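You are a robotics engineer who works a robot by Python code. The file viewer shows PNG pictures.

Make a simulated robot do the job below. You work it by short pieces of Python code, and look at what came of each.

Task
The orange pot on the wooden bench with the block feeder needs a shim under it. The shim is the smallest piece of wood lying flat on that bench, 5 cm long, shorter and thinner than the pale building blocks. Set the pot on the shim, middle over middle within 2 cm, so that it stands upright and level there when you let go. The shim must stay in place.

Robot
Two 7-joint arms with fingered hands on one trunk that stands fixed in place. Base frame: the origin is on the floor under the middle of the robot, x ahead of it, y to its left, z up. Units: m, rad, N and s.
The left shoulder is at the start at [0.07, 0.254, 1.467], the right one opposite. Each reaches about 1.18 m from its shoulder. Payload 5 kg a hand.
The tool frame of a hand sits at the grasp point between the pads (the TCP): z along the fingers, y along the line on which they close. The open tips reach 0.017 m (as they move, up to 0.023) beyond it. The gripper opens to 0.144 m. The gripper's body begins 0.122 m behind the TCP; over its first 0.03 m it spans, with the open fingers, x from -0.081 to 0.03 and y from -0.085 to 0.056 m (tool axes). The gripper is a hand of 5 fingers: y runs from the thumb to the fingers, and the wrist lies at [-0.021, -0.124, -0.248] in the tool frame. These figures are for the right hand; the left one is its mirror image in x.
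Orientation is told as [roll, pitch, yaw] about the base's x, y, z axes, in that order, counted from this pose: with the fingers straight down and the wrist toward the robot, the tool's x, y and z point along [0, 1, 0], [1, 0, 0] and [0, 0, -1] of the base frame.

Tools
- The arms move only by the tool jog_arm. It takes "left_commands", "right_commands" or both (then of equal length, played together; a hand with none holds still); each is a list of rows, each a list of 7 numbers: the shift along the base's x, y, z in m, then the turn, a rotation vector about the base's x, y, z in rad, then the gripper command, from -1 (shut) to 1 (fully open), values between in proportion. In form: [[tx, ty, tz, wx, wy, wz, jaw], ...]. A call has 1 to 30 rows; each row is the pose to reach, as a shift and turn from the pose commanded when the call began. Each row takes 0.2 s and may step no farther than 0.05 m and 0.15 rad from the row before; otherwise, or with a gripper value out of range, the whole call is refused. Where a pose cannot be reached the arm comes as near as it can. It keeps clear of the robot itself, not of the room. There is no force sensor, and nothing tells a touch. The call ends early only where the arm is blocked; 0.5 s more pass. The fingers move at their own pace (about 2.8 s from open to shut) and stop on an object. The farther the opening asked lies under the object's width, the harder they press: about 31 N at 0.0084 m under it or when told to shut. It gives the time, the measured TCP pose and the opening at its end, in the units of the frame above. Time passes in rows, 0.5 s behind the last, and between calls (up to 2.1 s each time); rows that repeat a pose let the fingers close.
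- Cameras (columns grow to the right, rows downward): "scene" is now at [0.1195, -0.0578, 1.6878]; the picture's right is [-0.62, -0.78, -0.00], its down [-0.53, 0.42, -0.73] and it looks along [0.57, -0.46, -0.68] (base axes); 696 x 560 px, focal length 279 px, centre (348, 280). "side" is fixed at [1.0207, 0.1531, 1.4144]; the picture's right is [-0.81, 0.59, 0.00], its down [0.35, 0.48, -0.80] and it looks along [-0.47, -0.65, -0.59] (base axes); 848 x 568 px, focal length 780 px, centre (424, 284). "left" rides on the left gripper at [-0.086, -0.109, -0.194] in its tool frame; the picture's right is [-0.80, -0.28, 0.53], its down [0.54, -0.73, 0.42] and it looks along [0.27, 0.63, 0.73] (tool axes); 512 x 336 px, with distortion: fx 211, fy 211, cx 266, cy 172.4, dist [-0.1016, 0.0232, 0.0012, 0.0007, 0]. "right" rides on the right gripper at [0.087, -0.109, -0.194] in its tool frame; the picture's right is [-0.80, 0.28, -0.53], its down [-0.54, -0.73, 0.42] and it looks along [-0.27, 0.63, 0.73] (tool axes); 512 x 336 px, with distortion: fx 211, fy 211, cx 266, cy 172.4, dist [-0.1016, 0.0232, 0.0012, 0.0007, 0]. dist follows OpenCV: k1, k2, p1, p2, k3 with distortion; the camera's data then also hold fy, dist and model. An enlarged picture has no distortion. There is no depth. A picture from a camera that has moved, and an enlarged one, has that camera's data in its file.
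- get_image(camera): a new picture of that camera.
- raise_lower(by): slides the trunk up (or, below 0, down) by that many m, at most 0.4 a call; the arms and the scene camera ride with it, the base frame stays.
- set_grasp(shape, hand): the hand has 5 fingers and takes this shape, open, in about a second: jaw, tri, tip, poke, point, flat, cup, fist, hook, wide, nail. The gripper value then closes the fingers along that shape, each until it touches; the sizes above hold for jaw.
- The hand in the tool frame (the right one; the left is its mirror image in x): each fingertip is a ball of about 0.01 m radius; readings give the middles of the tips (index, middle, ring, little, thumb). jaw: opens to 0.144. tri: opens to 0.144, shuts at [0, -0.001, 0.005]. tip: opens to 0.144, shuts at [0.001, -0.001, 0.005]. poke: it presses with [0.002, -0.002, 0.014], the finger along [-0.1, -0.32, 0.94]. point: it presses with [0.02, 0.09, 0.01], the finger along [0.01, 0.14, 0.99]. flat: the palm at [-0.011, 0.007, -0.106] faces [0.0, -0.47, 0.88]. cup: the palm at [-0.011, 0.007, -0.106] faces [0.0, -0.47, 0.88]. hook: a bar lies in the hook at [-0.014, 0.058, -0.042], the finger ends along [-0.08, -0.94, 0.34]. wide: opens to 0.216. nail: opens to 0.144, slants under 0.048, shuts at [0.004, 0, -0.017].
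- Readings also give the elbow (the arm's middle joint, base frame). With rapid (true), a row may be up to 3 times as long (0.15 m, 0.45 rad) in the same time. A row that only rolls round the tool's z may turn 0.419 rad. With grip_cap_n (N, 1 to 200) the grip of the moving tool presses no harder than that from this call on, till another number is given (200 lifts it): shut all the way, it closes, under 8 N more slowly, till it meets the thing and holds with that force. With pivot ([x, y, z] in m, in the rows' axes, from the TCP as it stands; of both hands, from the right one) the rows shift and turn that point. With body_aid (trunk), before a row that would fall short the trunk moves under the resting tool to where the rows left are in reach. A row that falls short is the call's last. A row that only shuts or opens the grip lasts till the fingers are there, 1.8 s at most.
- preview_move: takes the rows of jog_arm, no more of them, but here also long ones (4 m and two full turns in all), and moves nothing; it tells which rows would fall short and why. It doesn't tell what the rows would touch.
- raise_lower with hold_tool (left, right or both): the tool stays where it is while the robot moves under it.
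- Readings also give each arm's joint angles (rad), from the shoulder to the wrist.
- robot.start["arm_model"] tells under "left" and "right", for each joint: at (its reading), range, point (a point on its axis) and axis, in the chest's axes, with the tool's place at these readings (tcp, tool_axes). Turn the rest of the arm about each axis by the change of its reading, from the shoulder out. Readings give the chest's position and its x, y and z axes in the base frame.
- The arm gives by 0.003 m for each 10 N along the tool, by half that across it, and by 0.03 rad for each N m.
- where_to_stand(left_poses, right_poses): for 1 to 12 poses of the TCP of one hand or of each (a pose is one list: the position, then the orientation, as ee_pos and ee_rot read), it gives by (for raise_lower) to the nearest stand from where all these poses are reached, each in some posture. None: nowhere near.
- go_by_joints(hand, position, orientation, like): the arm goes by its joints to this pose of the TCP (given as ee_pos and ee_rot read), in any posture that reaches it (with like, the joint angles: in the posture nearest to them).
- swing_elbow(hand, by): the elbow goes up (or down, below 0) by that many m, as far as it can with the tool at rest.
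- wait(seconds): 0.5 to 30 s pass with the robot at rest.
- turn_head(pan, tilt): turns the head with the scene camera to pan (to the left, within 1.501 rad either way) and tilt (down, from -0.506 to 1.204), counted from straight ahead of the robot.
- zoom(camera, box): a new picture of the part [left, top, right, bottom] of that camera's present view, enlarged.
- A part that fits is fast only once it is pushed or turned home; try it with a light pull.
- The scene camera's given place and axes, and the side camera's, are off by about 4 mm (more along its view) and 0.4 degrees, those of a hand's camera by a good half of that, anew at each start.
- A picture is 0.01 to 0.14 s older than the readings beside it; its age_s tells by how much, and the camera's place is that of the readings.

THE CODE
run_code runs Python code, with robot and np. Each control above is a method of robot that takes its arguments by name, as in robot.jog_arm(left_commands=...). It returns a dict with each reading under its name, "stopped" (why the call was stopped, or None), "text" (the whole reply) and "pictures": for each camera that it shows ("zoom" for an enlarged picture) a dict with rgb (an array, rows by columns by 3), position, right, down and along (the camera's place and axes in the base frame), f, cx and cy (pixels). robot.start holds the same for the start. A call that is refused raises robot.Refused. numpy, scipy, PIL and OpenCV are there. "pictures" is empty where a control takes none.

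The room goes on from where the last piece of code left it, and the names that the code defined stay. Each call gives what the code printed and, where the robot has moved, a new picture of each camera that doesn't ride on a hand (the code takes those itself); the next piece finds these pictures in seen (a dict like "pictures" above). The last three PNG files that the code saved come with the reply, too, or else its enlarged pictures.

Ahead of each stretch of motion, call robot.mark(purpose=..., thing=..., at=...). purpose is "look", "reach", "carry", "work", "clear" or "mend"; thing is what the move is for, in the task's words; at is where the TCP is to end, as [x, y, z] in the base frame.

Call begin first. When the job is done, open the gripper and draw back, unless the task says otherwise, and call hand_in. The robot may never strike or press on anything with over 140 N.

Request:
begin()

```text
The code runs in /workdir/runs/start0.
t: 0.0
left_ee_pos: [0.501, -0.0972, 0.993]
left_ee_rot: [0.001, 0.002, 0.0]
left_gripper_width: 0.1435
left_shape: jaw
left_fingertips: [[-0.0092, 0.0815, 0.0046], [0.0162, 0.0819, 0.0063], [0.0386, 0.0824, 0.001], [0.0608, 0.0801, -0.0264], [0.0009, -0.0826, 0.003]]
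left_joint angles: [0.035, -0.11, -0.789, 2.131, -0.496, -1.712, 0.578]
left_elbow: [0.1112, 0.1771, 1.0067]
right_ee_pos: [0.4631, -0.5947, 0.9887]
right_ee_rot: [0.002, 0.001, 0.0]
right_gripper_width: 0.1436
right_shape: jaw
right_fingertips: [[0.009, 0.0817, 0.0057], [-0.0166, 0.0823, 0.0069], [-0.0388, 0.0833, 0.0003], [-0.061, 0.0796, -0.026], [-0.0003, -0.0827, 0.0031]]
right_joint angles: [-0.899, 1.021, 0.62, 2.126, 0.941, -0.831, 0.264]
right_elbow: [-0.0913, -0.6634, 1.3054]
trunk travel left (down, up): [-0.565, 0.375]
chest position: [0.0041, -0.0056, 1.4664]
chest axes: [[1.0, 0.0, -0.0023], [0.0, 1.0, 0.0032], [0.0023, -0.0032, 1.0]]
head pan, tilt: [-0.674, 0.745]
at 0 s; pictures: scene, side
```

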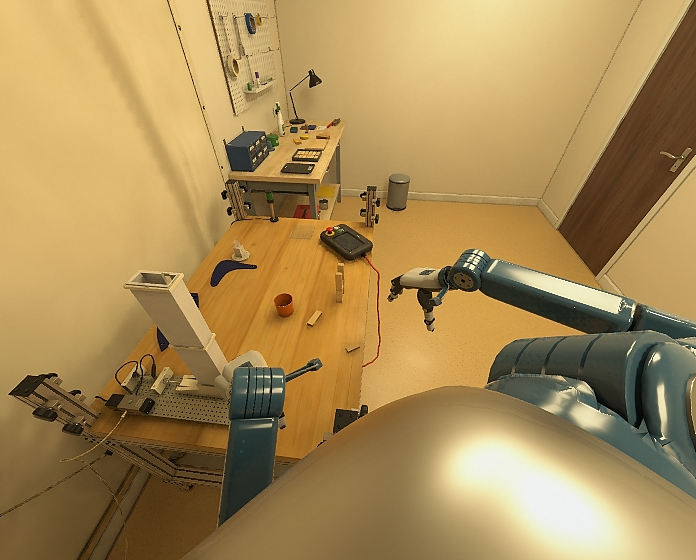

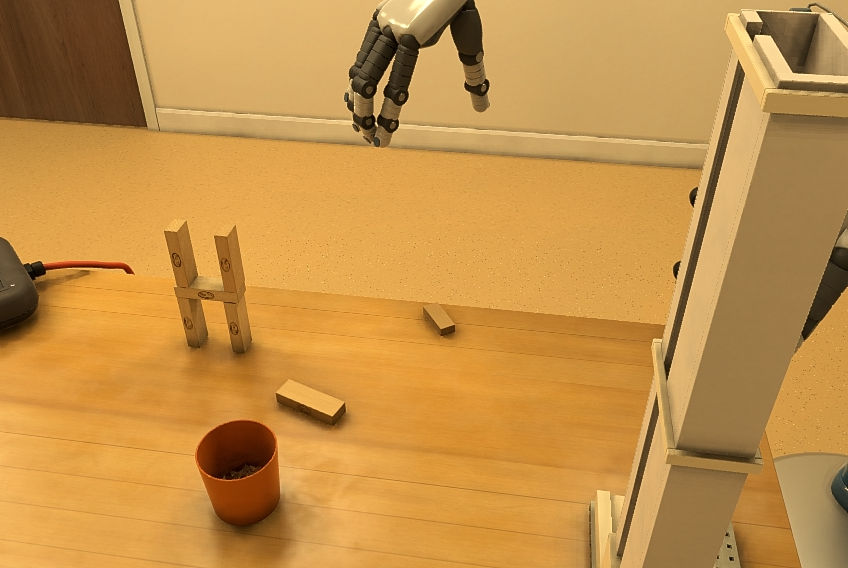

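```python
import numpy as np, cv2
from PIL import Image
print(robot.start.keys())
for k,p in robot.start['pictures'].items():
    print(k, {a:b for a,b in p.items() if a!='rgb'})
print(robot.start['arm_model'])
Z={}
Z['s_shim']=robot.zoom(camera='side', box=[380,280,500,360])['pictures']['zoom']
Z['s_pot']=robot.zoom(camera='side', box=[150,400,330,540])['pictures']['zoom']
Z['c_all']=robot.zoom(camera='scene', box=[260,250,390,370])['pictures']['zoom']
for k,p in Z.items():
    print(k,p['rgb'].shape,{a:b for a,b in p.items() if a!='rgb'})
    Image.fromarray(p['rgb']).save(k+'.png')
```

```text
dict_keys(['stopped', 'text', 't', 'left_ee_pos', 'left_ee_rot', 'left_gripper_width', 'left_shape', 'left_fingertips', 'left_joint angles', 'left_elbow', 'right_ee_pos', 'right_ee_rot', 'right_gripper_width', 'right_shape', 'right_fingertips', 'right_joint angles', 'right_elbow', 'trunk travel left (down, up)', 'chest position', 'chest axes', 'head pan, tilt', 'pictures', 'arm_model'])
scene {'position': array([ 0.1195, -0.0578,  1.6878]), 'right': array([-0.6232, -0.782 , -0.0011]), 'down': array([-0.532 ,  0.425 , -0.7324]), 'along': array([ 0.5732, -0.4559, -0.6809]), 'f': 279.3, 'cx': 348.0, 'cy': 280.0, 'age_s': 0.038}
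right {'position': array([ 0.3536, -0.5074,  1.1838]), 'right': array([ 0.2845, -0.7967,  0.5331]), 'down': array([-0.7249, -0.5428, -0.4242]), 'along': array([ 0.6274, -0.2657, -0.732 ]), 'f': 211.0, 'cx': 266.0, 'cy': 172.4, 'fy': 211.0, 'dist': array([-0.1016,  0.0232,  0.0012,  0.0007,  0.    ]), 'model': 'radial', 'age_s': 0.053}
left {'position': array([ 0.3923, -0.1839,  1.1873]), 'right': array([-0.284 , -0.7966, -0.5336]), 'down': array([-0.7268,  0.5418, -0.422 ]), 'along': array([ 0.6253,  0.268 , -0.733 ]), 'f': 211.0, 'cx': 266.0, 'cy': 172.4, 'fy': 211.0, 'dist': array([-0.1016,  0.0232,  0.0012,  0.0007,  0.    ]), 'model': 'radial', 'age_s': 0.044}
side {'position': array([1.0207, 0.1531, 1.4144]), 'right': array([-0.8072,  0.5903,  0.    ]), 'down': array([ 0.3511,  0.4801, -0.8039]), 'along': array([-0.4745, -0.6488, -0.5948]), 'f': 780.3, 'cx': 424.0, 'cy': 284.0, 'age_s': 0.048}
{'left': {'at': [0.03438, -0.1103, -0.78871, 2.1307, -0.49515, -1.71287, 0.57753], 'range': [[-1.15192, 2.96706], [-0.40143, 2.56563], [-2.56563, 2.56563], [0.03491, 2.51327], [-2.86234, 2.86234], [-2.00713, 2.00713], [-3.00197, 3.00197]], 'point': [[0.0667, 0.1764, 0.0], [0.0667, 0.2584, -0.0002], [0.0718, 0.2425, -0.1396], [0.1083, 0.1806, -0.4612], [0.202, 0.0899, -0.4034], [0.3709, -0.0679, -0.2221], [0.4042, -0.0681, -0.2659]], 'axis': [[0.0, -1.0, 0.0032], [0.9993, 0.0001, 0.0366], [-0.0363, 0.1133, 0.9929], [-0.7119, -0.7003, 0.0539], [-0.575, 0.537, -0.6173], [-0.4347, -0.8397, -0.3255], [-0.6047, 0.0043, 0.7964]], 'slides': [False, False, False, False, False, False, False], 'tcp': [0.4961, -0.0905, -0.4698], 'tool_axes': [[-0.0001, 1.0, -0.0054], [1.0, 0.0001, 0.0036], [0.0036, -0.0054, -1.0]]}, 'right': {'at': [-0.89884, 1.02189, 0.61889, 2.12616, 0.94038, -0.83078,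 0.26354], 'range': [[-1.15192, 2.96706], [-0.40143, 2.56563], [-2.56563, 2.56563], [0.03491, 2.51327], [-2.86234, 2.86234], [-2.00713, 2.00713], [-3.00197, 3.00197]], 'point': [[0.0667, -0.167, 0.0011], [0.0667, -0.249, 0.0014], [0.0094, -0.3689, -0.044], [-0.0926, -0.6594, -0.1612], [0.0466, -0.664, -0.1917], [0.3332, -0.6075, -0.2231], [0.3665, -0.6077, -0.2669]], 'axis': [[0.0, -1.0, 0.0032], [-0.6243, 0.0025, 0.7812], [-0.4076, -0.8541, -0.323], [0.1806, -0.4221, 0.8884], [0.9755, 0.1923, -0.107], [0.208, -0.9645, 0.1629], [0.6047, -0.0041, -0.7964]], 'slides': [False, False, False, False, False, False, False], 'tcp': [0.4584, -0.5875, -0.471], 'tool_axes': [[-0.0005, 1.0, -0.0056], [1.0, 0.0005, 0.0036], [0.0036, -0.0056, -1.0]]}}
s_shim (568, 848, 3) {'position': array([1.0207, 0.1531, 1.4144]), 'right': array([-0.8072,  0.5903,  0.    ]), 'down': array([ 0.3511,  0.4801, -0.8039]), 'along': array([-0.4745, -0.6488, -0.5948]), 'f': 5514.0, 'cx': 310.9, 'cy': 29.6, 'age_s': 0.048}
s_pot (568, 848, 3) {'position': array([1.0207, 0.1531, 1.4144]), 'right': array([-0.8072,  0.5903,  0.    ]), 'down': array([ 0.3511,  0.4801, -0.8039]), 'along': array([-0.4745, -0.6488, -0.5948]), 'f': 3165.7, 'cx': 1170.5, 'cy': -470.6, 'age_s': 0.048}
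c_all (560, 696, 3) {'position': array([ 0.1195, -0.0578,  1.6878]), 'right': array([-0.6232, -0.782 , -0.0011]), 'down': array([-0.532 ,  0.425 , -0.7324]), 'along': array([ 0.5732, -0.4559, -0.6809]), 'f': 1303.2, 'cx': 455.3, 'cy': 140.0, 'age_s': 0.038}
at 0 s; pictures: s_shim.png, s_pot.png, c_all.png
```

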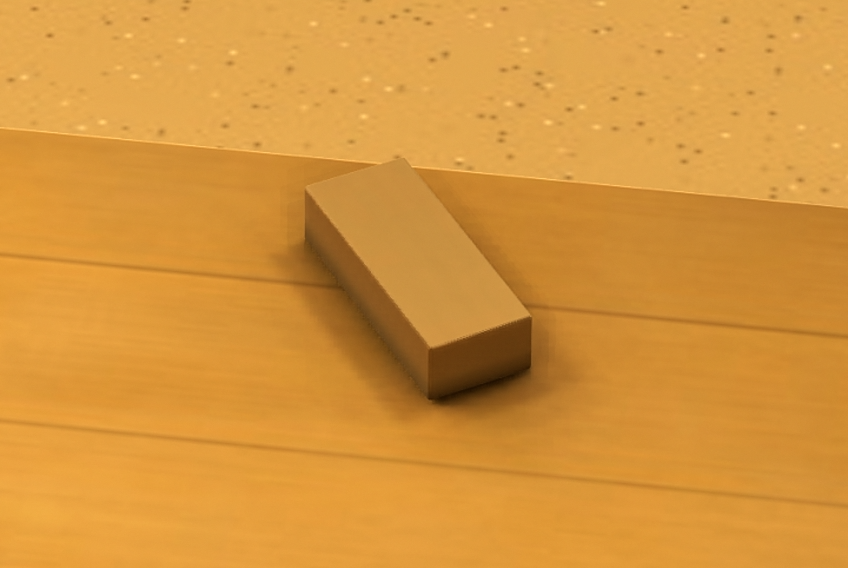

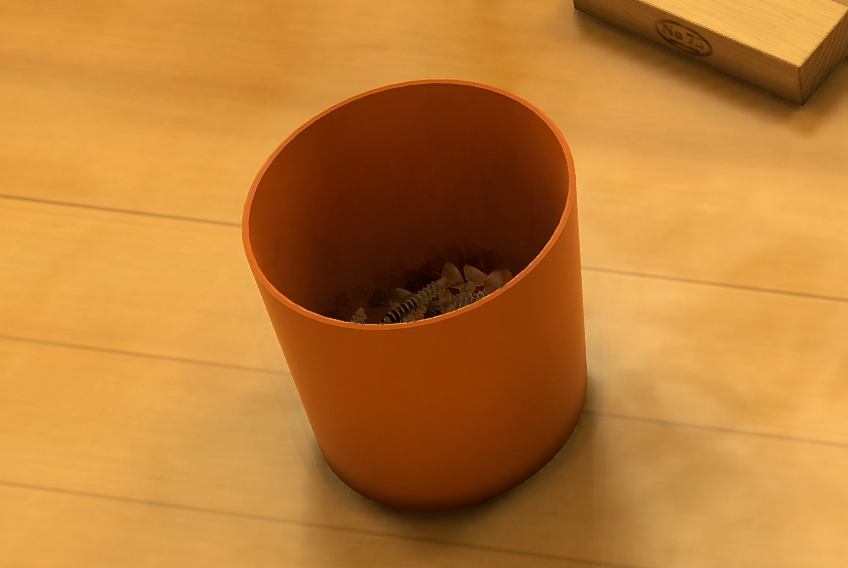

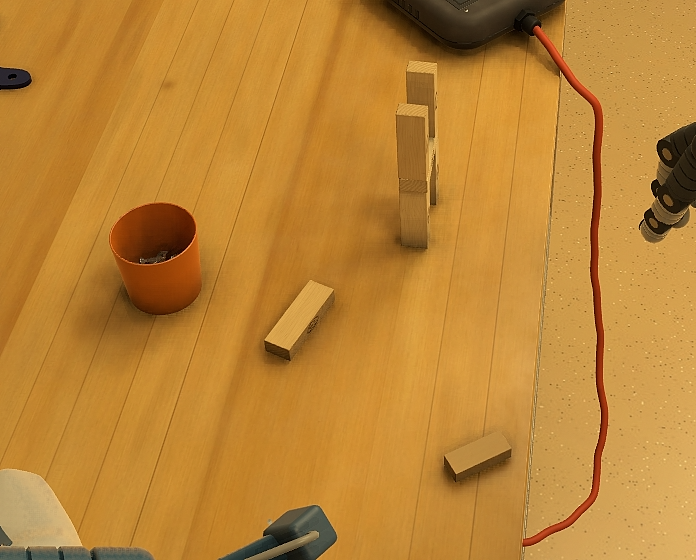

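```python
Z['c_bench']=robot.zoom(camera='scene', box=[90,180,420,460])['pictures']['zoom']
Z['c_shim']=robot.zoom(camera='scene', box=[325,328,381,370])['pictures']['zoom']
Z['c_pot']=robot.zoom(camera='scene', box=[255,283,315,329])['pictures']['zoom']
for k in ['c_bench','c_shim','c_pot']:
    p=Z[k]
    print(k,p['rgb'].shape,{a:b for a,b in p.items() if a in('f','cx','cy')})
    Image.fromarray(p['rgb']).save(k+'.png')
```

```text
c_bench (560, 696, 3) {'f': 558.5, 'cx': 534.0, 'cy': 200.0}
c_shim (560, 696, 3) {'f': 3470.7, 'cx': 285.9, 'cy': -577.6}
c_pot (560, 696, 3) {'f': 3239.4, 'cx': 1078.8, 'cy': -21.6}
at 0 s; pictures: c_bench.png, c_shim.png, c_pot.png
```

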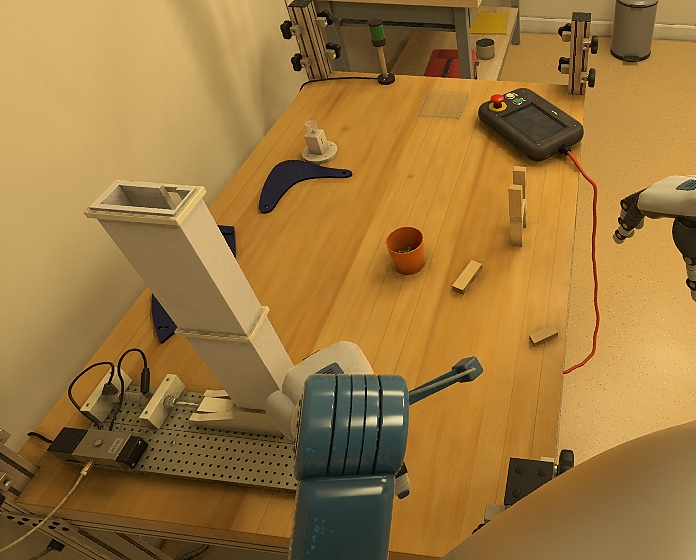

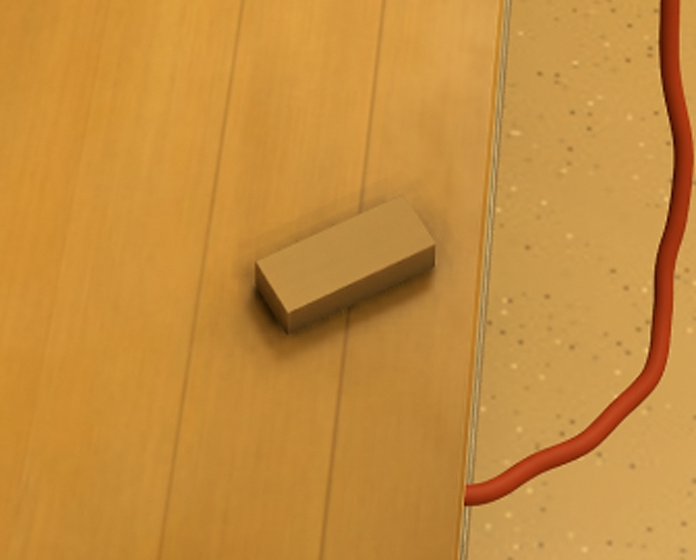

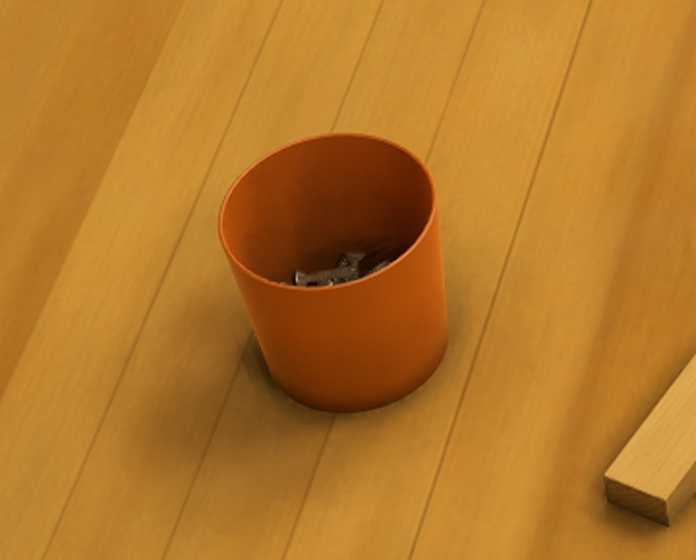

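```python
def ray(p,u,v):
    if 'dist' in p and p.get('dist') is not None:
        K=np.array([[p['f'],0,p['cx']],[0,p['fy'],p['cy']],[0,0,1.]])
        x,y=cv2.undistortPoints(np.array([[[u,v]]],float),K,np.array(p['dist'],float))[0,0]
    else:
        x,y=(u-p['cx'])/p['f'],(v-p['cy'])/p['f']
    d=p['along']+x*p['right']+y*p['down']
    return np.array(p['position']),d/np.linalg.norm(d)
def tri(obs):
    A=np.zeros((3,3));b=np.zeros(3);rs=[]
    for p,u,v in obs:
        o,d=ray(p,u,v);M=np.eye(3)-np.outer(d,d);A+=M;b+=M@o;rs.append((o,M))
    X=np.linalg.solve(A,b)
    return X,[np.linalg.norm(M@(X-o)) for o,M in rs]
def onz(p,u,v,z):
    o,d=ray(p,u,v);return o+d*(z-o[2])/d[2]
def proj(p,X):
    X=np.atleast_2d(X)-p['position']
    c=np.stack([X@p['right'],X@p['down'],X@p['along']],1)
    if 'dist' in p and p.get('dist') is not None:
        K=np.array([[p['f'],0,p['cx']],[0,p['fy'],p['cy']],[0,0,1.]])
        return cv2.projectPoints(c,np.zeros(3),np.zeros(3),K,np.array(p['dist'],float))[0][:,0]
    return np.stack([p['cx']+p['f']*c[:,0]/c[:,2],p['cy']+p['f']*c[:,1]/c[:,2]],1)
np.set_printoptions(precision=4,suppress=True)
pairs={'A':((305,187),(402,197)),'B':((403,157),(435,244)),'C':((532,317),(288,313)),'D':((429,349),(255,263)),"C'":((531,367),(288,334)),"D'":((429,401),(255,285))}
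S={}
for k,(a,b) in pairs.items():
    S[k],e=tri([(Z['s_shim'],*a),(Z['c_shim'],*b)]);print(k,S[k],np.array(e))
for a,b in ['AB','BC','CD','DA']: print(a,b,np.linalg.norm(S[a]-S[b]))
print(np.mean([S[k] for k in 'ABCD'],0))
from scipy.optimize import least_squares
rim_s=[(243,228),(435,79),(576,180),(370,330),(300,128),(520,97),(500,292),(280,300),(560,233)]
rim_c=[(219,222),(345,132),(438,200),(310,290),(260,160),(410,150),(400,262),(245,271)]
def res(x):
    r=[]
    for p,pts in((Z['s_pot'],rim_s),(Z['c_pot'],rim_c)):
        for u,v in pts:
            r.append(np.linalg.norm(onz(p,u,v,x[2])[:2]-x[:2])-x[3])
    return r
o=least_squares(res,[0.8,-0.4,0.85,0.035]);print(o.x,np.array(o.fun))
```

```text
A [ 0.5701 -0.4614  0.8137] [0.0028 0.0028]
B [ 0.5511 -0.4581  0.814 ] [0.0025 0.0025]
C [ 0.5599 -0.4097  0.8138] [0.0026 0.0026]
D [ 0.5793 -0.4129  0.8139] [0.0028 0.0028]
C' [ 0.5599 -0.4097  0.8027] [0.0025 0.0025]
D' [ 0.5793 -0.4128  0.8025] [0.0028 0.0028]
A B 0.01921335064687414
B C 0.049195894063874895
C D 0.019667779464297642
D A 0.04934247752477495
[ 0.5651 -0.4356  0.8138]
[ 0.8743 -0.3312  0.8747  0.0365] [ 0.0013  0.0011 -0.0015 -0.0008  0.0017 -0.0001 -0.0025  0.0002 -0.0022
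  0.0019 -0.0014 -0.0007  0.0022 -0.0004 -0.0019  0.0011  0.0024]
at 0 s; pictures: none, as the robot has not moved
```

```python
for c in ['left','right']:
    p=robot.get_image(camera=c)['pictures'][c]; Z[c+'0']=p
    print(c,proj(p,[[0.565,-0.4356,0.814],[0.874,-0.331,0.874]]))
    Image.fromarray(p['rgb']).resize((1024,672),Image.LANCZOS).save(c+'0.png')
```

```text
left [[479.4864 109.2674]
 [326.7215  50.1891]]
right [[162.185  153.5636]
 [203.7528  37.486 ]]
at 0 s; pictures: left0.png, right0.png
```

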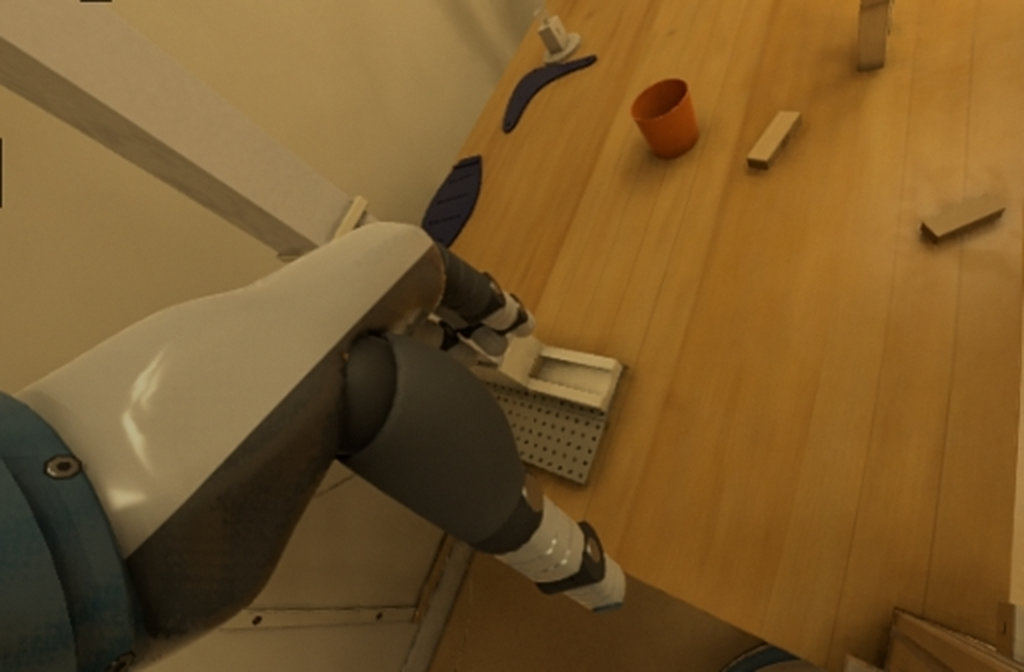

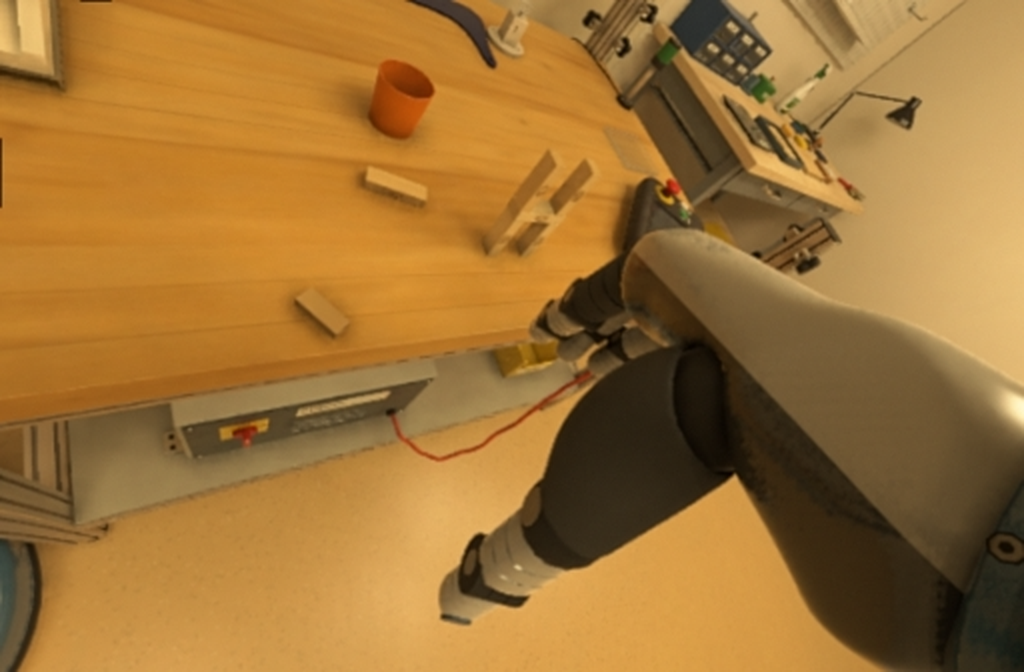

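```python
Z['r_shim']=robot.zoom(camera='right', box=[120,126,205,182])['pictures']['zoom']
Z['r_pot']=robot.zoom(camera='right', box=[160,20,245,76])['pictures']['zoom']
Z['l_shim']=robot.zoom(camera='left', box=[427,82,512,138])['pictures']['zoom']
Z['l_pot']=robot.zoom(camera='left', box=[290,30,375,86])['pictures']['zoom']
for k in ['r_shim','r_pot','l_shim','l_pot']:
    p=Z[k]
    print(k,p['rgb'].shape,{a:b for a,b in p.items() if a!='rgb'})
big=np.vstack([np.hstack([Z['r_shim']['rgb'],Z['r_pot']['rgb']]),np.hstack([Z['l_shim']['rgb'],Z['l_pot']['rgb']])])
Image.fromarray(big).save('big.png')
```

```text
r_shim (333, 512, 3) {'position': array([ 0.3536, -0.5074,  1.1838]), 'right': array([ 0.2845, -0.7967,  0.5331]), 'down': array([-0.7249, -0.5428, -0.4242]), 'along': array([ 0.6274, -0.2657, -0.732 ]), 'f': 1163.8, 'cx': 851.3, 'cy': 274.4, 'age_s': 0.053}
r_pot (333, 512, 3) {'position': array([ 0.3536, -0.5074,  1.1838]), 'right': array([ 0.2845, -0.7967,  0.5331]), 'down': array([-0.7249, -0.5428, -0.4242]), 'along': array([ 0.6274, -0.2657, -0.732 ]), 'f': 1057.1, 'cx': 597.4, 'cy': 827.4, 'age_s': 0.053}
l_shim (333, 512, 3) {'position': array([ 0.3923, -0.1839,  1.1873]), 'right': array([-0.284 , -0.7966, -0.5336]), 'down': array([-0.7268,  0.5418, -0.422 ]), 'along': array([ 0.6253,  0.268 , -0.733 ]), 'f': 1028.5, 'cx': -832.7, 'cy': 504.5, 'age_s': 0.044}
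l_pot (333, 512, 3) {'position': array([ 0.3923, -0.1839,  1.1873]), 'right': array([-0.284 , -0.7966, -0.5336]), 'down': array([-0.7268,  0.5418, -0.422 ]), 'along': array([ 0.6253,  0.268 , -0.733 ]), 'f': 1076.9, 'cx': -105.2, 'cy': 782.5, 'age_s': 0.044}
at 0 s; pictures: big.png
```

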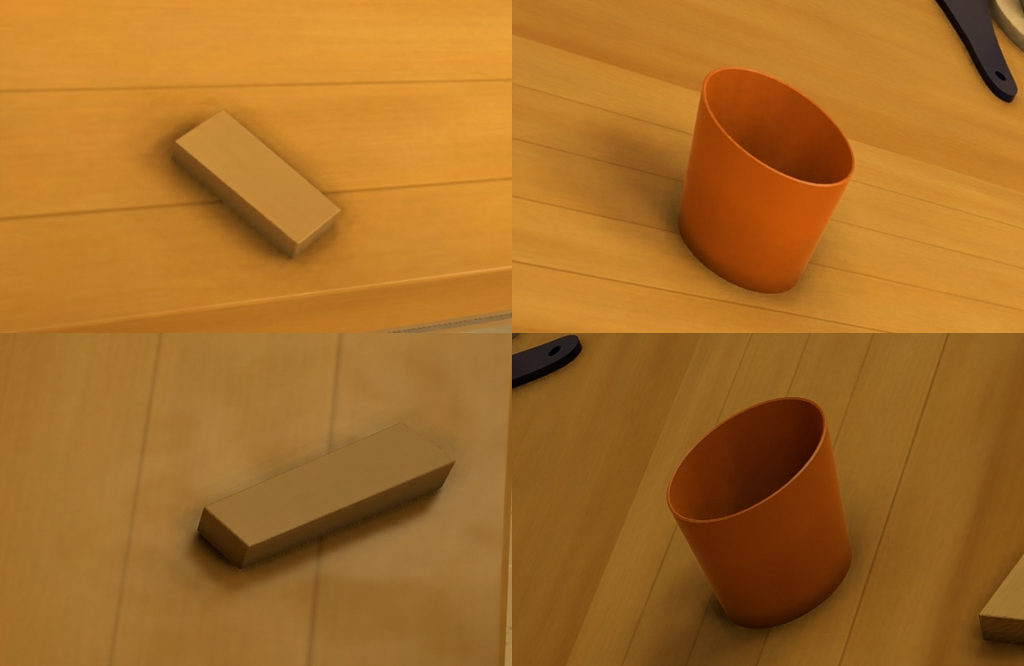

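```python
Z['s_blk']=robot.zoom(camera='side', box=[140,205,480,435])['pictures']['zoom']
Z['r_blk']=robot.zoom(camera='right', box=[170,55,305,140])['pictures']['zoom']
Z['l_blk']=robot.zoom(camera='left', box=[340,0,475,88])['pictures']['zoom']
Z['c_blk']=robot.zoom(camera='scene', box=[285,256,375,330])['pictures']['zoom']
Image.fromarray(Z['s_blk']['rgb']).save('a.png')
Image.fromarray(Z['c_blk']['rgb']).save('b.png')
print(Z['r_blk']['rgb'].shape,Z['l_blk']['rgb'].shape)
Image.fromarray(cv2.resize(np.vstack([Z['r_blk']['rgb'],Z['l_blk']['rgb']]),None,fx=2,fy=2,interpolation=cv2.INTER_CUBIC)).save('c.png')
```

```text
(333, 512, 3) (333, 512, 3)
at 0 s; pictures: a.png, b.png, c.png
```

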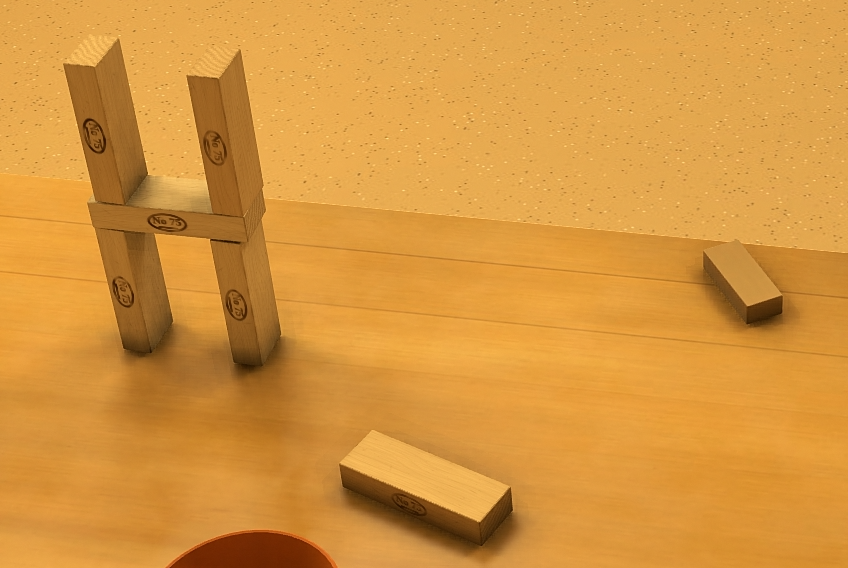

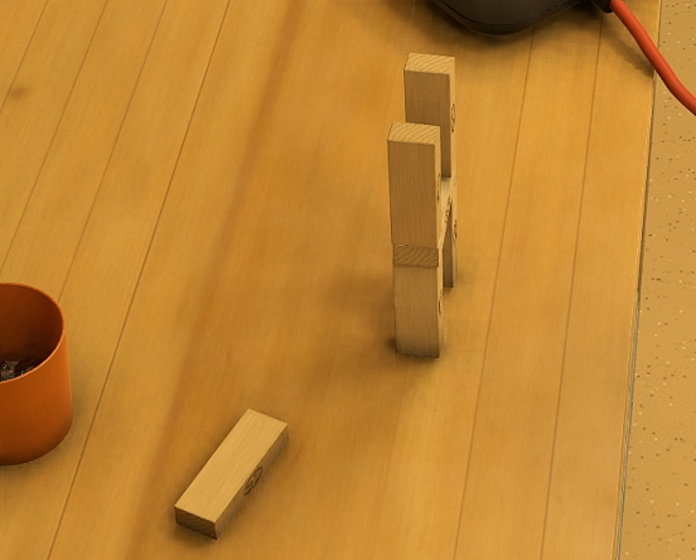

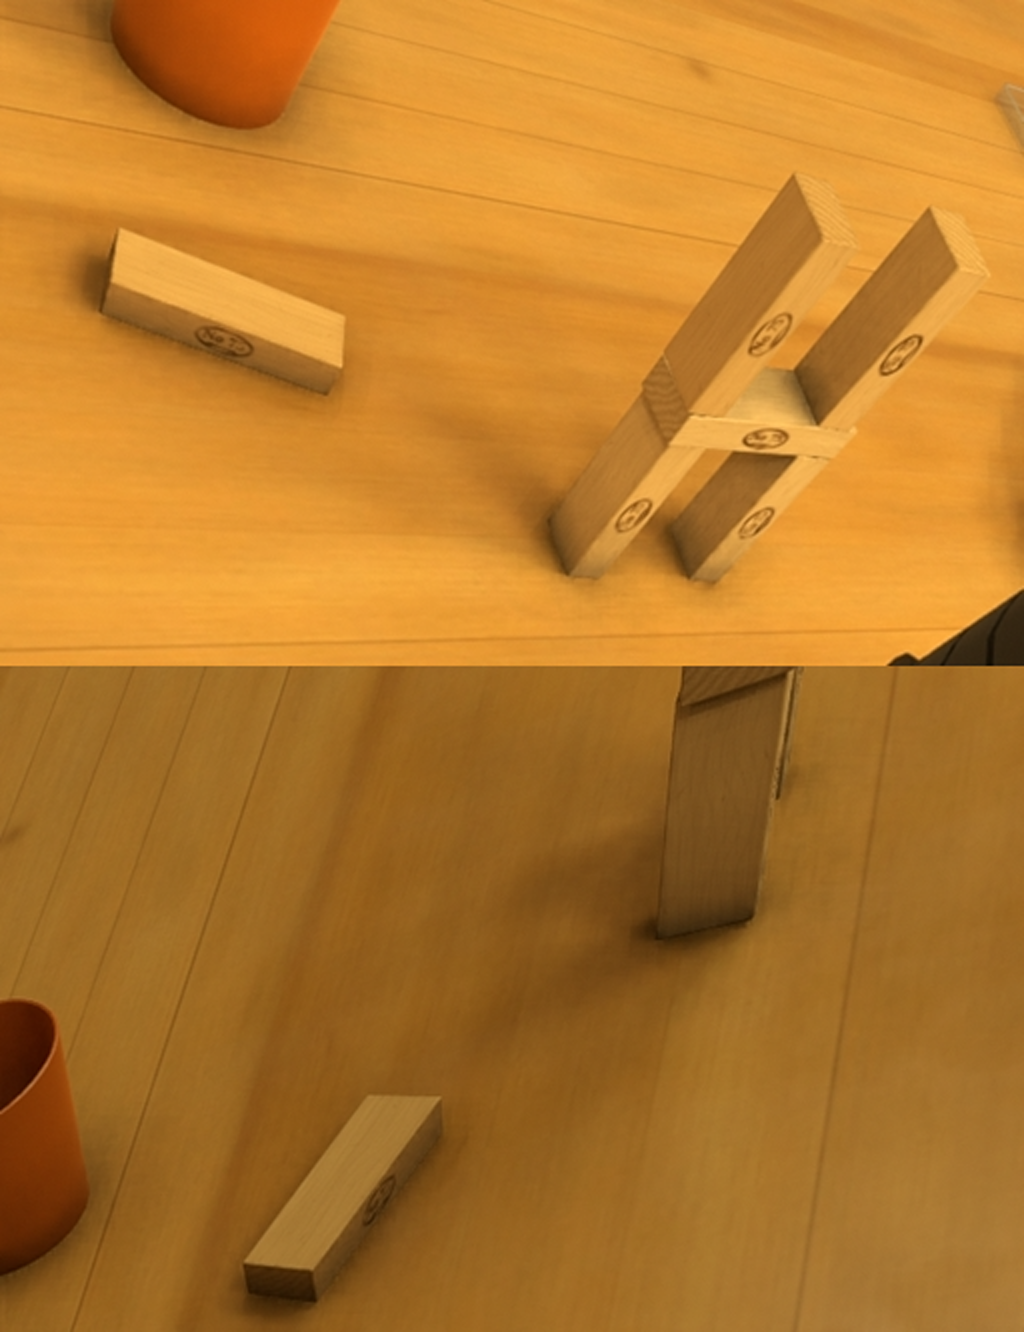

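```python
from scipy.spatial.transform import Rotation as Rot
obs=[]
def add(cam,pic,d,sc=1,oy=0):
    for k,(u,v) in d.items():
        obs.append((cam,pic,k,(u+0.5)/sc-0.5,(v-oy+0.5)/sc-0.5))
add('side','s_shim',{k:a for k,(a,b) in pairs.items()})
add('scene','c_shim',{k:b for k,(a,b) in pairs.items()})
add('right','r_shim',{'C':(175,142),'D':(223,110),'A':(341,211),'B':(297,245),"C'":(172,156)})
add('left','l_shim',{'D':(205,175),'A':(402,89),'B':(455,128),'C':(247,213),"C'":(241,235),"D'":(197,198)})
add('scene','c_blk',dict(E=(175,506),F=(216,523),G=(288,424),H=(249,409),Fb=(216,539),T1=(388,141),T2=(435,143),T3=(440,126),T4=(393,122),U1=(404,69),U2=(450,72),U3=(455,57),U4=(409,53),V1=(397,352),V2=(439,357)))
add('side','s_blk',dict(E=(481,522),F=(511,487),G=(373,430),H=(340,464),Fb=(512,511),T1=(218,78),T2=(241,49),T3=(211,45),T4=(187,75),U1=(95,66),U2=(120,38),U3=(91,35),U4=(64,64),V1=(261,365),V2=(281,336)))
add('right','r_blk',dict(E=(120,229),F=(109,283),G=(342,367),H=(346,317),Fb=(103,313),T1=(795,173),T2=(825,239),T3=(856,246),T4=(826,182),U1=(931,207),U2=(961,267),U3=(990,274),U4=(960,215),V1=(548,523),V2=(568,574)),2)
add('left','l_blk',dict(E=(245,1264),F=(315,1269),G=(441,1097),H=(368,1095),Fb=(316,1300),V1=(659,937),V2=(752,919)),2,666)
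names=sorted({o[2] for o in obs}); cams=['side','scene','right','left']
def corr(p,c):
    # c: shift and turn in the camera's own axes
    M=np.stack([p['right'],p['down'],p['along']],1)
    U,_,Vt=np.linalg.svd(M);M=U@Vt
    q=dict(p);q['position']=p['position']+M@c[:3]
    M2=M@Rot.from_rotvec(c[3:]).as_matrix()
    q['right'],q['down'],q['along']=M2.T
    return q
sig={'side':[.003,.003,.005]+[.005]*3,'scene':[.003,.003,.005]+[.005]*3,'right':[.0017,.0017,.003]+[.003]*3,'left':[.0017,.0017,.003]+[.003]*3}
X0=np.array([tri([(Z[o[1]],o[3],o[4]) for o in obs if o[2]==n])[0] for n in names])
def resb(x):
    C={c:x[6*i:6*i+6] for i,c in enumerate(cams)};P=dict(zip(names,x[24:].reshape(-1,3)))
    r=[]
    cache={}
    for cam,pic,k,u,v in obs:
        if pic not in cache: cache[pic]=corr(Z[pic],C[cam])
        r+=list((proj(cache[pic],P[k])[0]-[u,v])/(1.5 if 'shim' in pic and cam in('side','scene') else 1.0))
    for c in cams: r+=list(C[c]/sig[c])
    # level tops
    zs=[P[k][2] for k in 'ABCD']; r+=list((np.array(zs)-np.mean(zs))/.0003)
    zs=[P[k][2] for k in ["C'","D'",'Fb','V1','V2']]; r+=list((np.array(zs)-np.mean(zs))/.0005)
    return np.array(r)
o=least_squares(resb,np.r_[np.zeros(24),X0.ravel()],x_scale=0.001)
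C={c:o.x[6*i:6*i+6] for i,c in enumerate(cams)};P=dict(zip(names,o.x[24:].reshape(-1,3)))
print(np.sqrt(np.mean(o.fun**2)),np.abs(o.fun).max())
for c in cams: print(c,C[c])
for k in names: print(k,P[k])
shim=np.mean([P[k] for k in 'ABCD'],0);print('shim',shim)
for a,b in ['AB','BC','CD','DA','EF','FG']: print(a,b,np.linalg.norm(P[a]-P[b]))
```

```text
0.5921237155891089 2.0789584002519503
side [ 0.0001  0.0005 -0.0019 -0.0022 -0.0002  0.003 ]
scene [ 0.001  -0.0002  0.0104 -0.0002  0.0025 -0.0004]
right [ 0.002  -0.0004  0.0017 -0.0009  0.002  -0.0017]
left [-0.0011  0.0025 -0.0017 -0.0006 -0.0017  0.0027]
A [ 0.5702 -0.4651  0.8104]
B [ 0.5511 -0.4614  0.8105]
C [ 0.5603 -0.4129  0.8105]
C' [ 0.5603 -0.4128  0.7996]
D [ 0.5794 -0.4166  0.8103]
D' [ 0.5794 -0.4163  0.7989]
E [ 0.7595 -0.3673  0.8138]
F [ 0.7378 -0.3778  0.8134]
Fb [ 0.7389 -0.3775  0.7993]
G [ 0.7693 -0.4446  0.8138]
H [ 0.7914 -0.4345  0.8135]
T1 [ 0.7816 -0.5268  0.9638]
T2 [ 0.7638 -0.5431  0.9641]
T3 [ 0.7729 -0.5529  0.9642]
T4 [ 0.7912 -0.5367  0.9637]
U1 [ 0.8206 -0.5669  0.9642]
U2 [ 0.8029 -0.5832  0.9643]
U3 [ 0.8119 -0.5933  0.9641]
U4 [ 0.8305 -0.5771  0.9637]
V1 [ 0.7851 -0.53    0.7994]
V2 [ 0.7675 -0.5453  0.7992]
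shim [ 0.5652 -0.439   0.8104]
A B 0.01943628169396254
B C 0.04942175325893865
C D 0.019464500633007833
D A 0.049435287392104704
E F 0.024183358855709092
F G 0.07387419705608579
at 0 s; pictures: none, as the robot has not moved
```

```python
from scipy.spatial import ConvexHull
def potmask(rgb):
    f=cv2.GaussianBlur(rgb.astype(np.float32),(0,0),0.8)
    ratio=f[...,1]/(f[...,0]+1e-3)
    return ratio
ims=[]
camof={'s':'side','c':'scene','r':'right','l':'left'}
for k in ['s_pot','c_pot','r_pot','l_pot']:
    r=potmask(Z[k]['rgb'])
    ims.append(cv2.resize(np.clip((r-0.2)*400,0,255).astype(np.uint8),(512,340)))
    print(k,np.percentile(r,[2,5,10,20,50,80]))
Image.fromarray(np.vstack([np.hstack(ims[:2]),np.hstack(ims[2:])])).save('a.png')
```

```text
s_pot [0.3208 0.3345 0.3703 0.4335 0.6992 0.726 ]
c_pot [0.3857 0.4171 0.4439 0.6467 0.6814 0.6982]
r_pot [0.3951 0.4116 0.423  0.6259 0.6602 0.6739]
l_pot [0.3431 0.3751 0.3932 0.5979 0.6541 0.6741]
at 0 s; pictures: a.png
```

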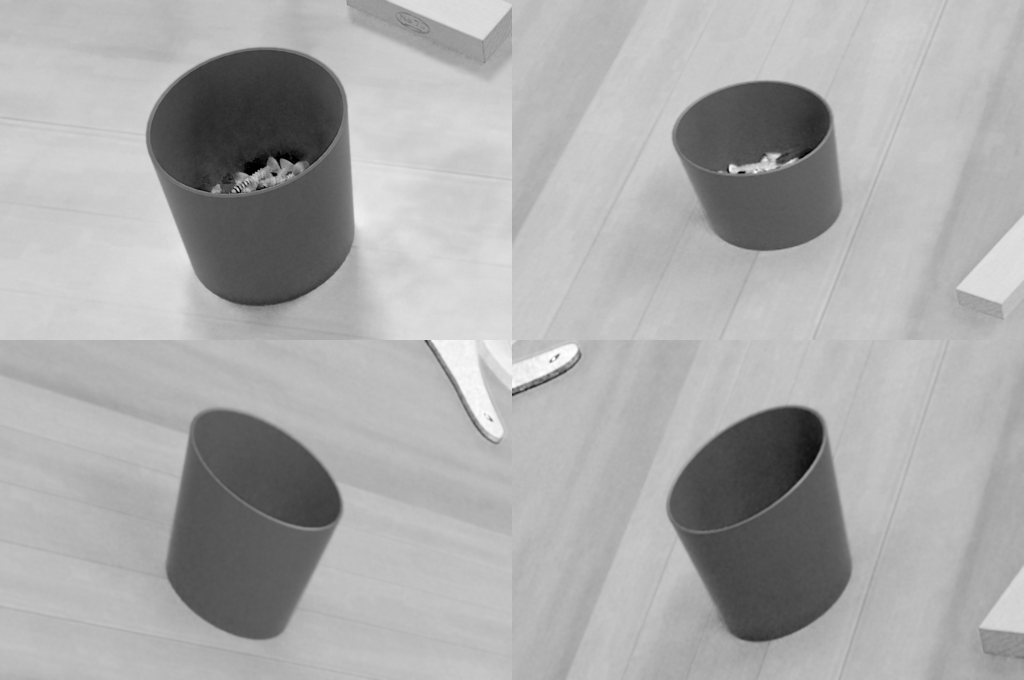

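```python
def contour(rgb,th=0.56):
    m=(potmask(rgb)<th).astype(np.uint8)
    m=cv2.morphologyEx(m,cv2.MORPH_OPEN,np.ones((3,3),np.uint8))
    cs,_=cv2.findContours(m,cv2.RETR_EXTERNAL,cv2.CHAIN_APPROX_NONE)
    return max(cs,key=cv2.contourArea)[:,0].astype(float)
th=np.linspace(0,2*np.pi,120,endpoint=False)
def cone(c,ax,h,r0,r1):
    ax=np.array(ax,float);ax/=np.linalg.norm(ax)
    e1=np.cross([0,1,0],ax);e1/=np.linalg.norm(e1);e2=np.cross(ax,e1)
    ring=np.outer(np.cos(th),e1)+np.outer(np.sin(th),e2)
    return np.vstack([c+r0*ring,c+ax*h+r1*ring])
def sdist(p,pts3,cont):
    h=ConvexHull(proj(p,pts3))
    return (cont@h.equations[:,:2].T+h.equations[:,2]).max(1)+0.5
views=[(corr(Z[k],C[camof[k[0]]]),contour(Z[k]['rgb'])[::4]) for k in ['s_pot','c_pot','r_pot','l_pot']]
def rp(x):
    return np.concatenate([sdist(p,cone(x[:3],[0,0,1],*x[3:]),c)/p['f']*800 for p,c in views])
o=least_squares(rp,[0.874,-0.331,0.8,0.072,0.03,0.036],x_scale=0.001,loss='soft_l1',f_scale=0.5)
print(o.x,np.sqrt(np.mean(o.fun**2)))
pot0=o.x[:3].copy();potH,potR0,potR1=o.x[3:]
sp=corr(robot.start['pictures']['side'],C['side']);cb=corr(Z['c_bench'],C['scene'])
for a,b in [((765,95),(178,217)),((727,16),(205,188))]:
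    print(tri([(sp,*a),(cb,*b)]))
for uv in [(88,211),(113,181),(205,188),(180,218)]: print(onz(cb,*uv,1.2))
print('edge',[onz(cb,*uv,0.8) for uv in [(585,90),(572,250),(558,450)]])
```

```text
[ 0.8758 -0.3359  0.7985  0.0704  0.0317  0.0367] 0.53549632677236
(array([ 0.6857, -0.032 ,  1.2666]), [np.float64(0.00024404779250528614), np.float64(0.00024404779250516927)])
(array([ 0.6775, -0.0669,  1.2934]), [np.float64(0.0005761284947667658), np.float64(0.0005761284947669093)])
[0.8568 0.057  1.2   ]
[0.9011 0.0219 1.2   ]
[ 0.8115 -0.0683  1.2   ]
[ 0.7727 -0.0286  1.2   ]
edge [array([ 1.1413, -1.0689,  0.8   ]), array([ 0.6929, -0.6213,  0.8   ]), array([ 0.3924, -0.3264,  0.8   ])]
at 0 s; pictures: none, as the robot has not moved
```

```python
def show(r,side='right'):
    for k in ['t','stopped',side+'_ee_pos',side+'_ee_rot',side+'_gripper_width',side+'_fingertips',side+'_elbow',side+'_joint angles','chest position']:
        print(k,r.get(k))
G=np.array([pot0[0],pot0[1]+0.003,0.856])
robot.mark(purpose='reach',thing='orange pot',at=G.tolist())
r=robot.set_grasp(shape='tri',hand='right');show(r)
def bez(Ps,n,ease=True):
    Ps=np.array(Ps,float);t=np.linspace(0,1,600)
    from math import comb
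    m=len(Ps)-1
    B=sum(comb(m,i)*((1-t)**(m-i)*t**i)[:,None]*Ps[i] for i in range(m+1))
    s=np.r_[0,np.cumsum(np.linalg.norm(np.diff(B,axis=0),axis=1))]
    u=np.arange(1,n+1)/n
    f=u*u*(3-2*u) if ease else u
    return np.stack([np.interp(f*s[-1],s,B[:,i]) for i in range(3)],1),s[-1]
p0=np.array(r['right_ee_pos'])
path,L=bez([p0,[0.55,-0.42,1.03],[0.74,-0.33,1.04],[G[0],G[1],1.04],[G[0],G[1],0.98],G],22)
print(L,np.linalg.norm(np.diff(path,axis=0),axis=1).max());print(path)
jaw=np.interp(np.arange(22),[0,4,14,21],[1,1,0.55,0.55])
rows=[list(p-p0)+[0,0,0,j] for p,j in zip(path,jaw)]
print(robot.preview_move(right_commands=rows)['text'])
```

```text
t 0.9
stopped None
right_ee_pos [0.4628, -0.5951, 0.989]
right_ee_rot [0.002, 0.001, 0.0]
right_gripper_width 0.1423
right_fingertips [[0.0121, 0.0805, 0.0048], [-0.0134, 0.0819, 0.0053], [-0.0355, -0.0096, -0.0762], [-0.0522, -0.0127, -0.0786], [-0.0003, -0.0827, 0.0031]]
right_elbow [-0.0909, -0.662, 1.3038]
right_joint angles [-0.899, 1.021, 0.621, 2.126, 0.942, -0.833, 0.264]
chest position [0.004, -0.0057, 1.4664]
0.6301809013726041 0.04283590657888478
[[ 0.4645 -0.5918  0.9898]
 [ 0.4695 -0.5824  0.992 ]
 [ 0.4779 -0.5677  0.9953]
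 [ 0.4902 -0.5487  0.9995]
 [ 0.5065 -0.5266  1.0043]
 [ 0.5272 -0.5024  1.0094]
 [ 0.5521 -0.4773  1.0144]
 [ 0.5812 -0.4523  1.019 ]
 [ 0.6138 -0.4283  1.023 ]
 [ 0.6495 -0.4061  1.0258]
 [ 0.6873 -0.3862  1.0272]
 [ 0.7266 -0.369   1.0263]
 [ 0.7661 -0.3549  1.0223]
 [ 0.8042 -0.3442  1.0131]
 [ 0.8378 -0.3372  0.9958]
 [ 0.8606 -0.334   0.9689]
 [ 0.871  -0.3331  0.9386]
 [ 0.8746 -0.3329  0.9109]
 [ 0.8756 -0.3329  0.888 ]
 [ 0.8758 -0.3329  0.8707]
 [ 0.8758 -0.3329  0.8598]
 [ 0.8758 -0.3329  0.856 ]]
every row is in reach
right fingertips at the last pose, as now bent (base frame): [[0.956, -0.319, 0.853], [0.957, -0.344, 0.852], [0.865, -0.367, 0.934], [0.862, -0.383, 0.937], [0.792, -0.331, 0.855]]
at 1 s; pictures: scene, side
```

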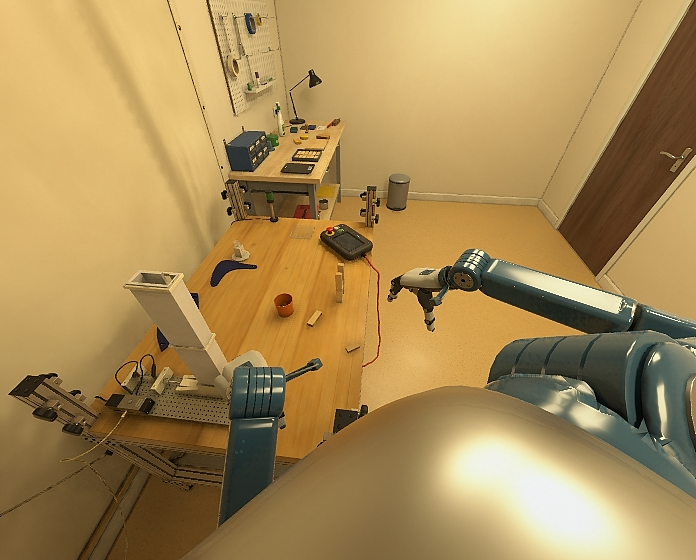

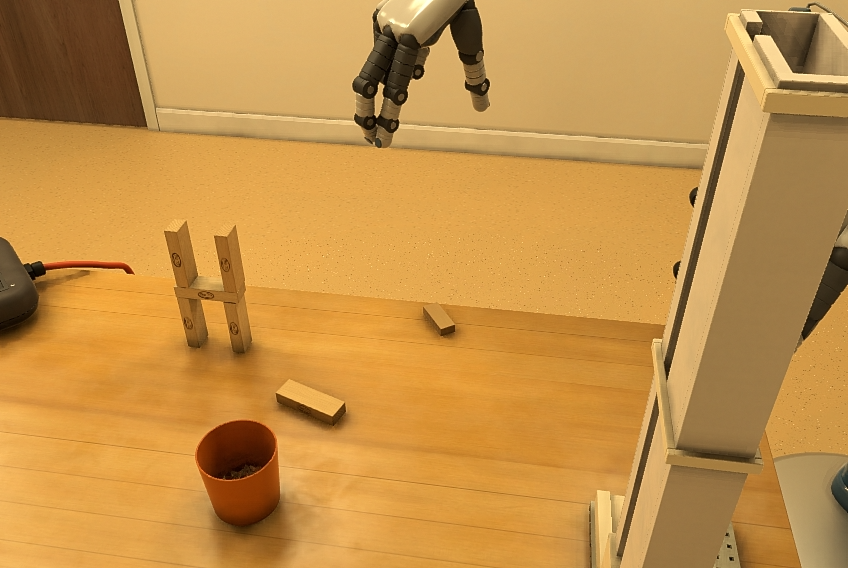

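```python
G=np.array([pot0[0]-0.0005,pot0[1]+0.0005,0.857])
robot.mark(purpose='reach',thing='orange pot',at=G.tolist())
path,L=bez([p0,[0.55,-0.42,1.03],[0.74,-0.33,1.04],[G[0],G[1],1.04],[G[0],G[1],0.98],G],22)
jaw=np.interp(np.arange(22),[0,6,14,21],[1,1,0.55,0.55])
rows=[list(p-p0)+[0,0,0,j] for p,j in zip(path,jaw)]
r=robot.jog_arm(right_commands=rows);show(r)
Z['s1']=robot.zoom(camera='side', box=[110,340,380,545])['pictures']['zoom']
Z['r1']=robot.get_image(camera='right')['pictures']['right']
Z['l1']=robot.zoom(camera='left', box=[270,10,405,98])['pictures']['zoom']
Image.fromarray(Z['s1']['rgb']).save('a.png')
Image.fromarray(Z['r1']['rgb']).resize((1024,672),Image.LANCZOS).save('b.png')
Image.fromarray(Z['l1']['rgb']).resize((1024,666),Image.LANCZOS).save('c.png')
```

```text
t 6.7
stopped None
right_ee_pos [0.8747, -0.334, 0.8596]
right_ee_rot [0.002, 0.001, 0.0]
right_gripper_width 0.1107
right_fingertips [[0.0123, 0.0654, 0.0065], [-0.0131, 0.0656, 0.005], [-0.0357, -0.0099, -0.0778], [-0.0508, -0.0121, -0.0873], [0.0, -0.0664, 0.0052]]
right_elbow [0.3216, -0.4518, 1.1233]
right_joint angles [0.569, 0.476, -0.518, 1.257, 0.445, -0.984, 0.339]
chest position [0.0071, -0.0021, 1.4657]
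at 7 s; pictures: scene, side, a.png, b.png, c.png
```

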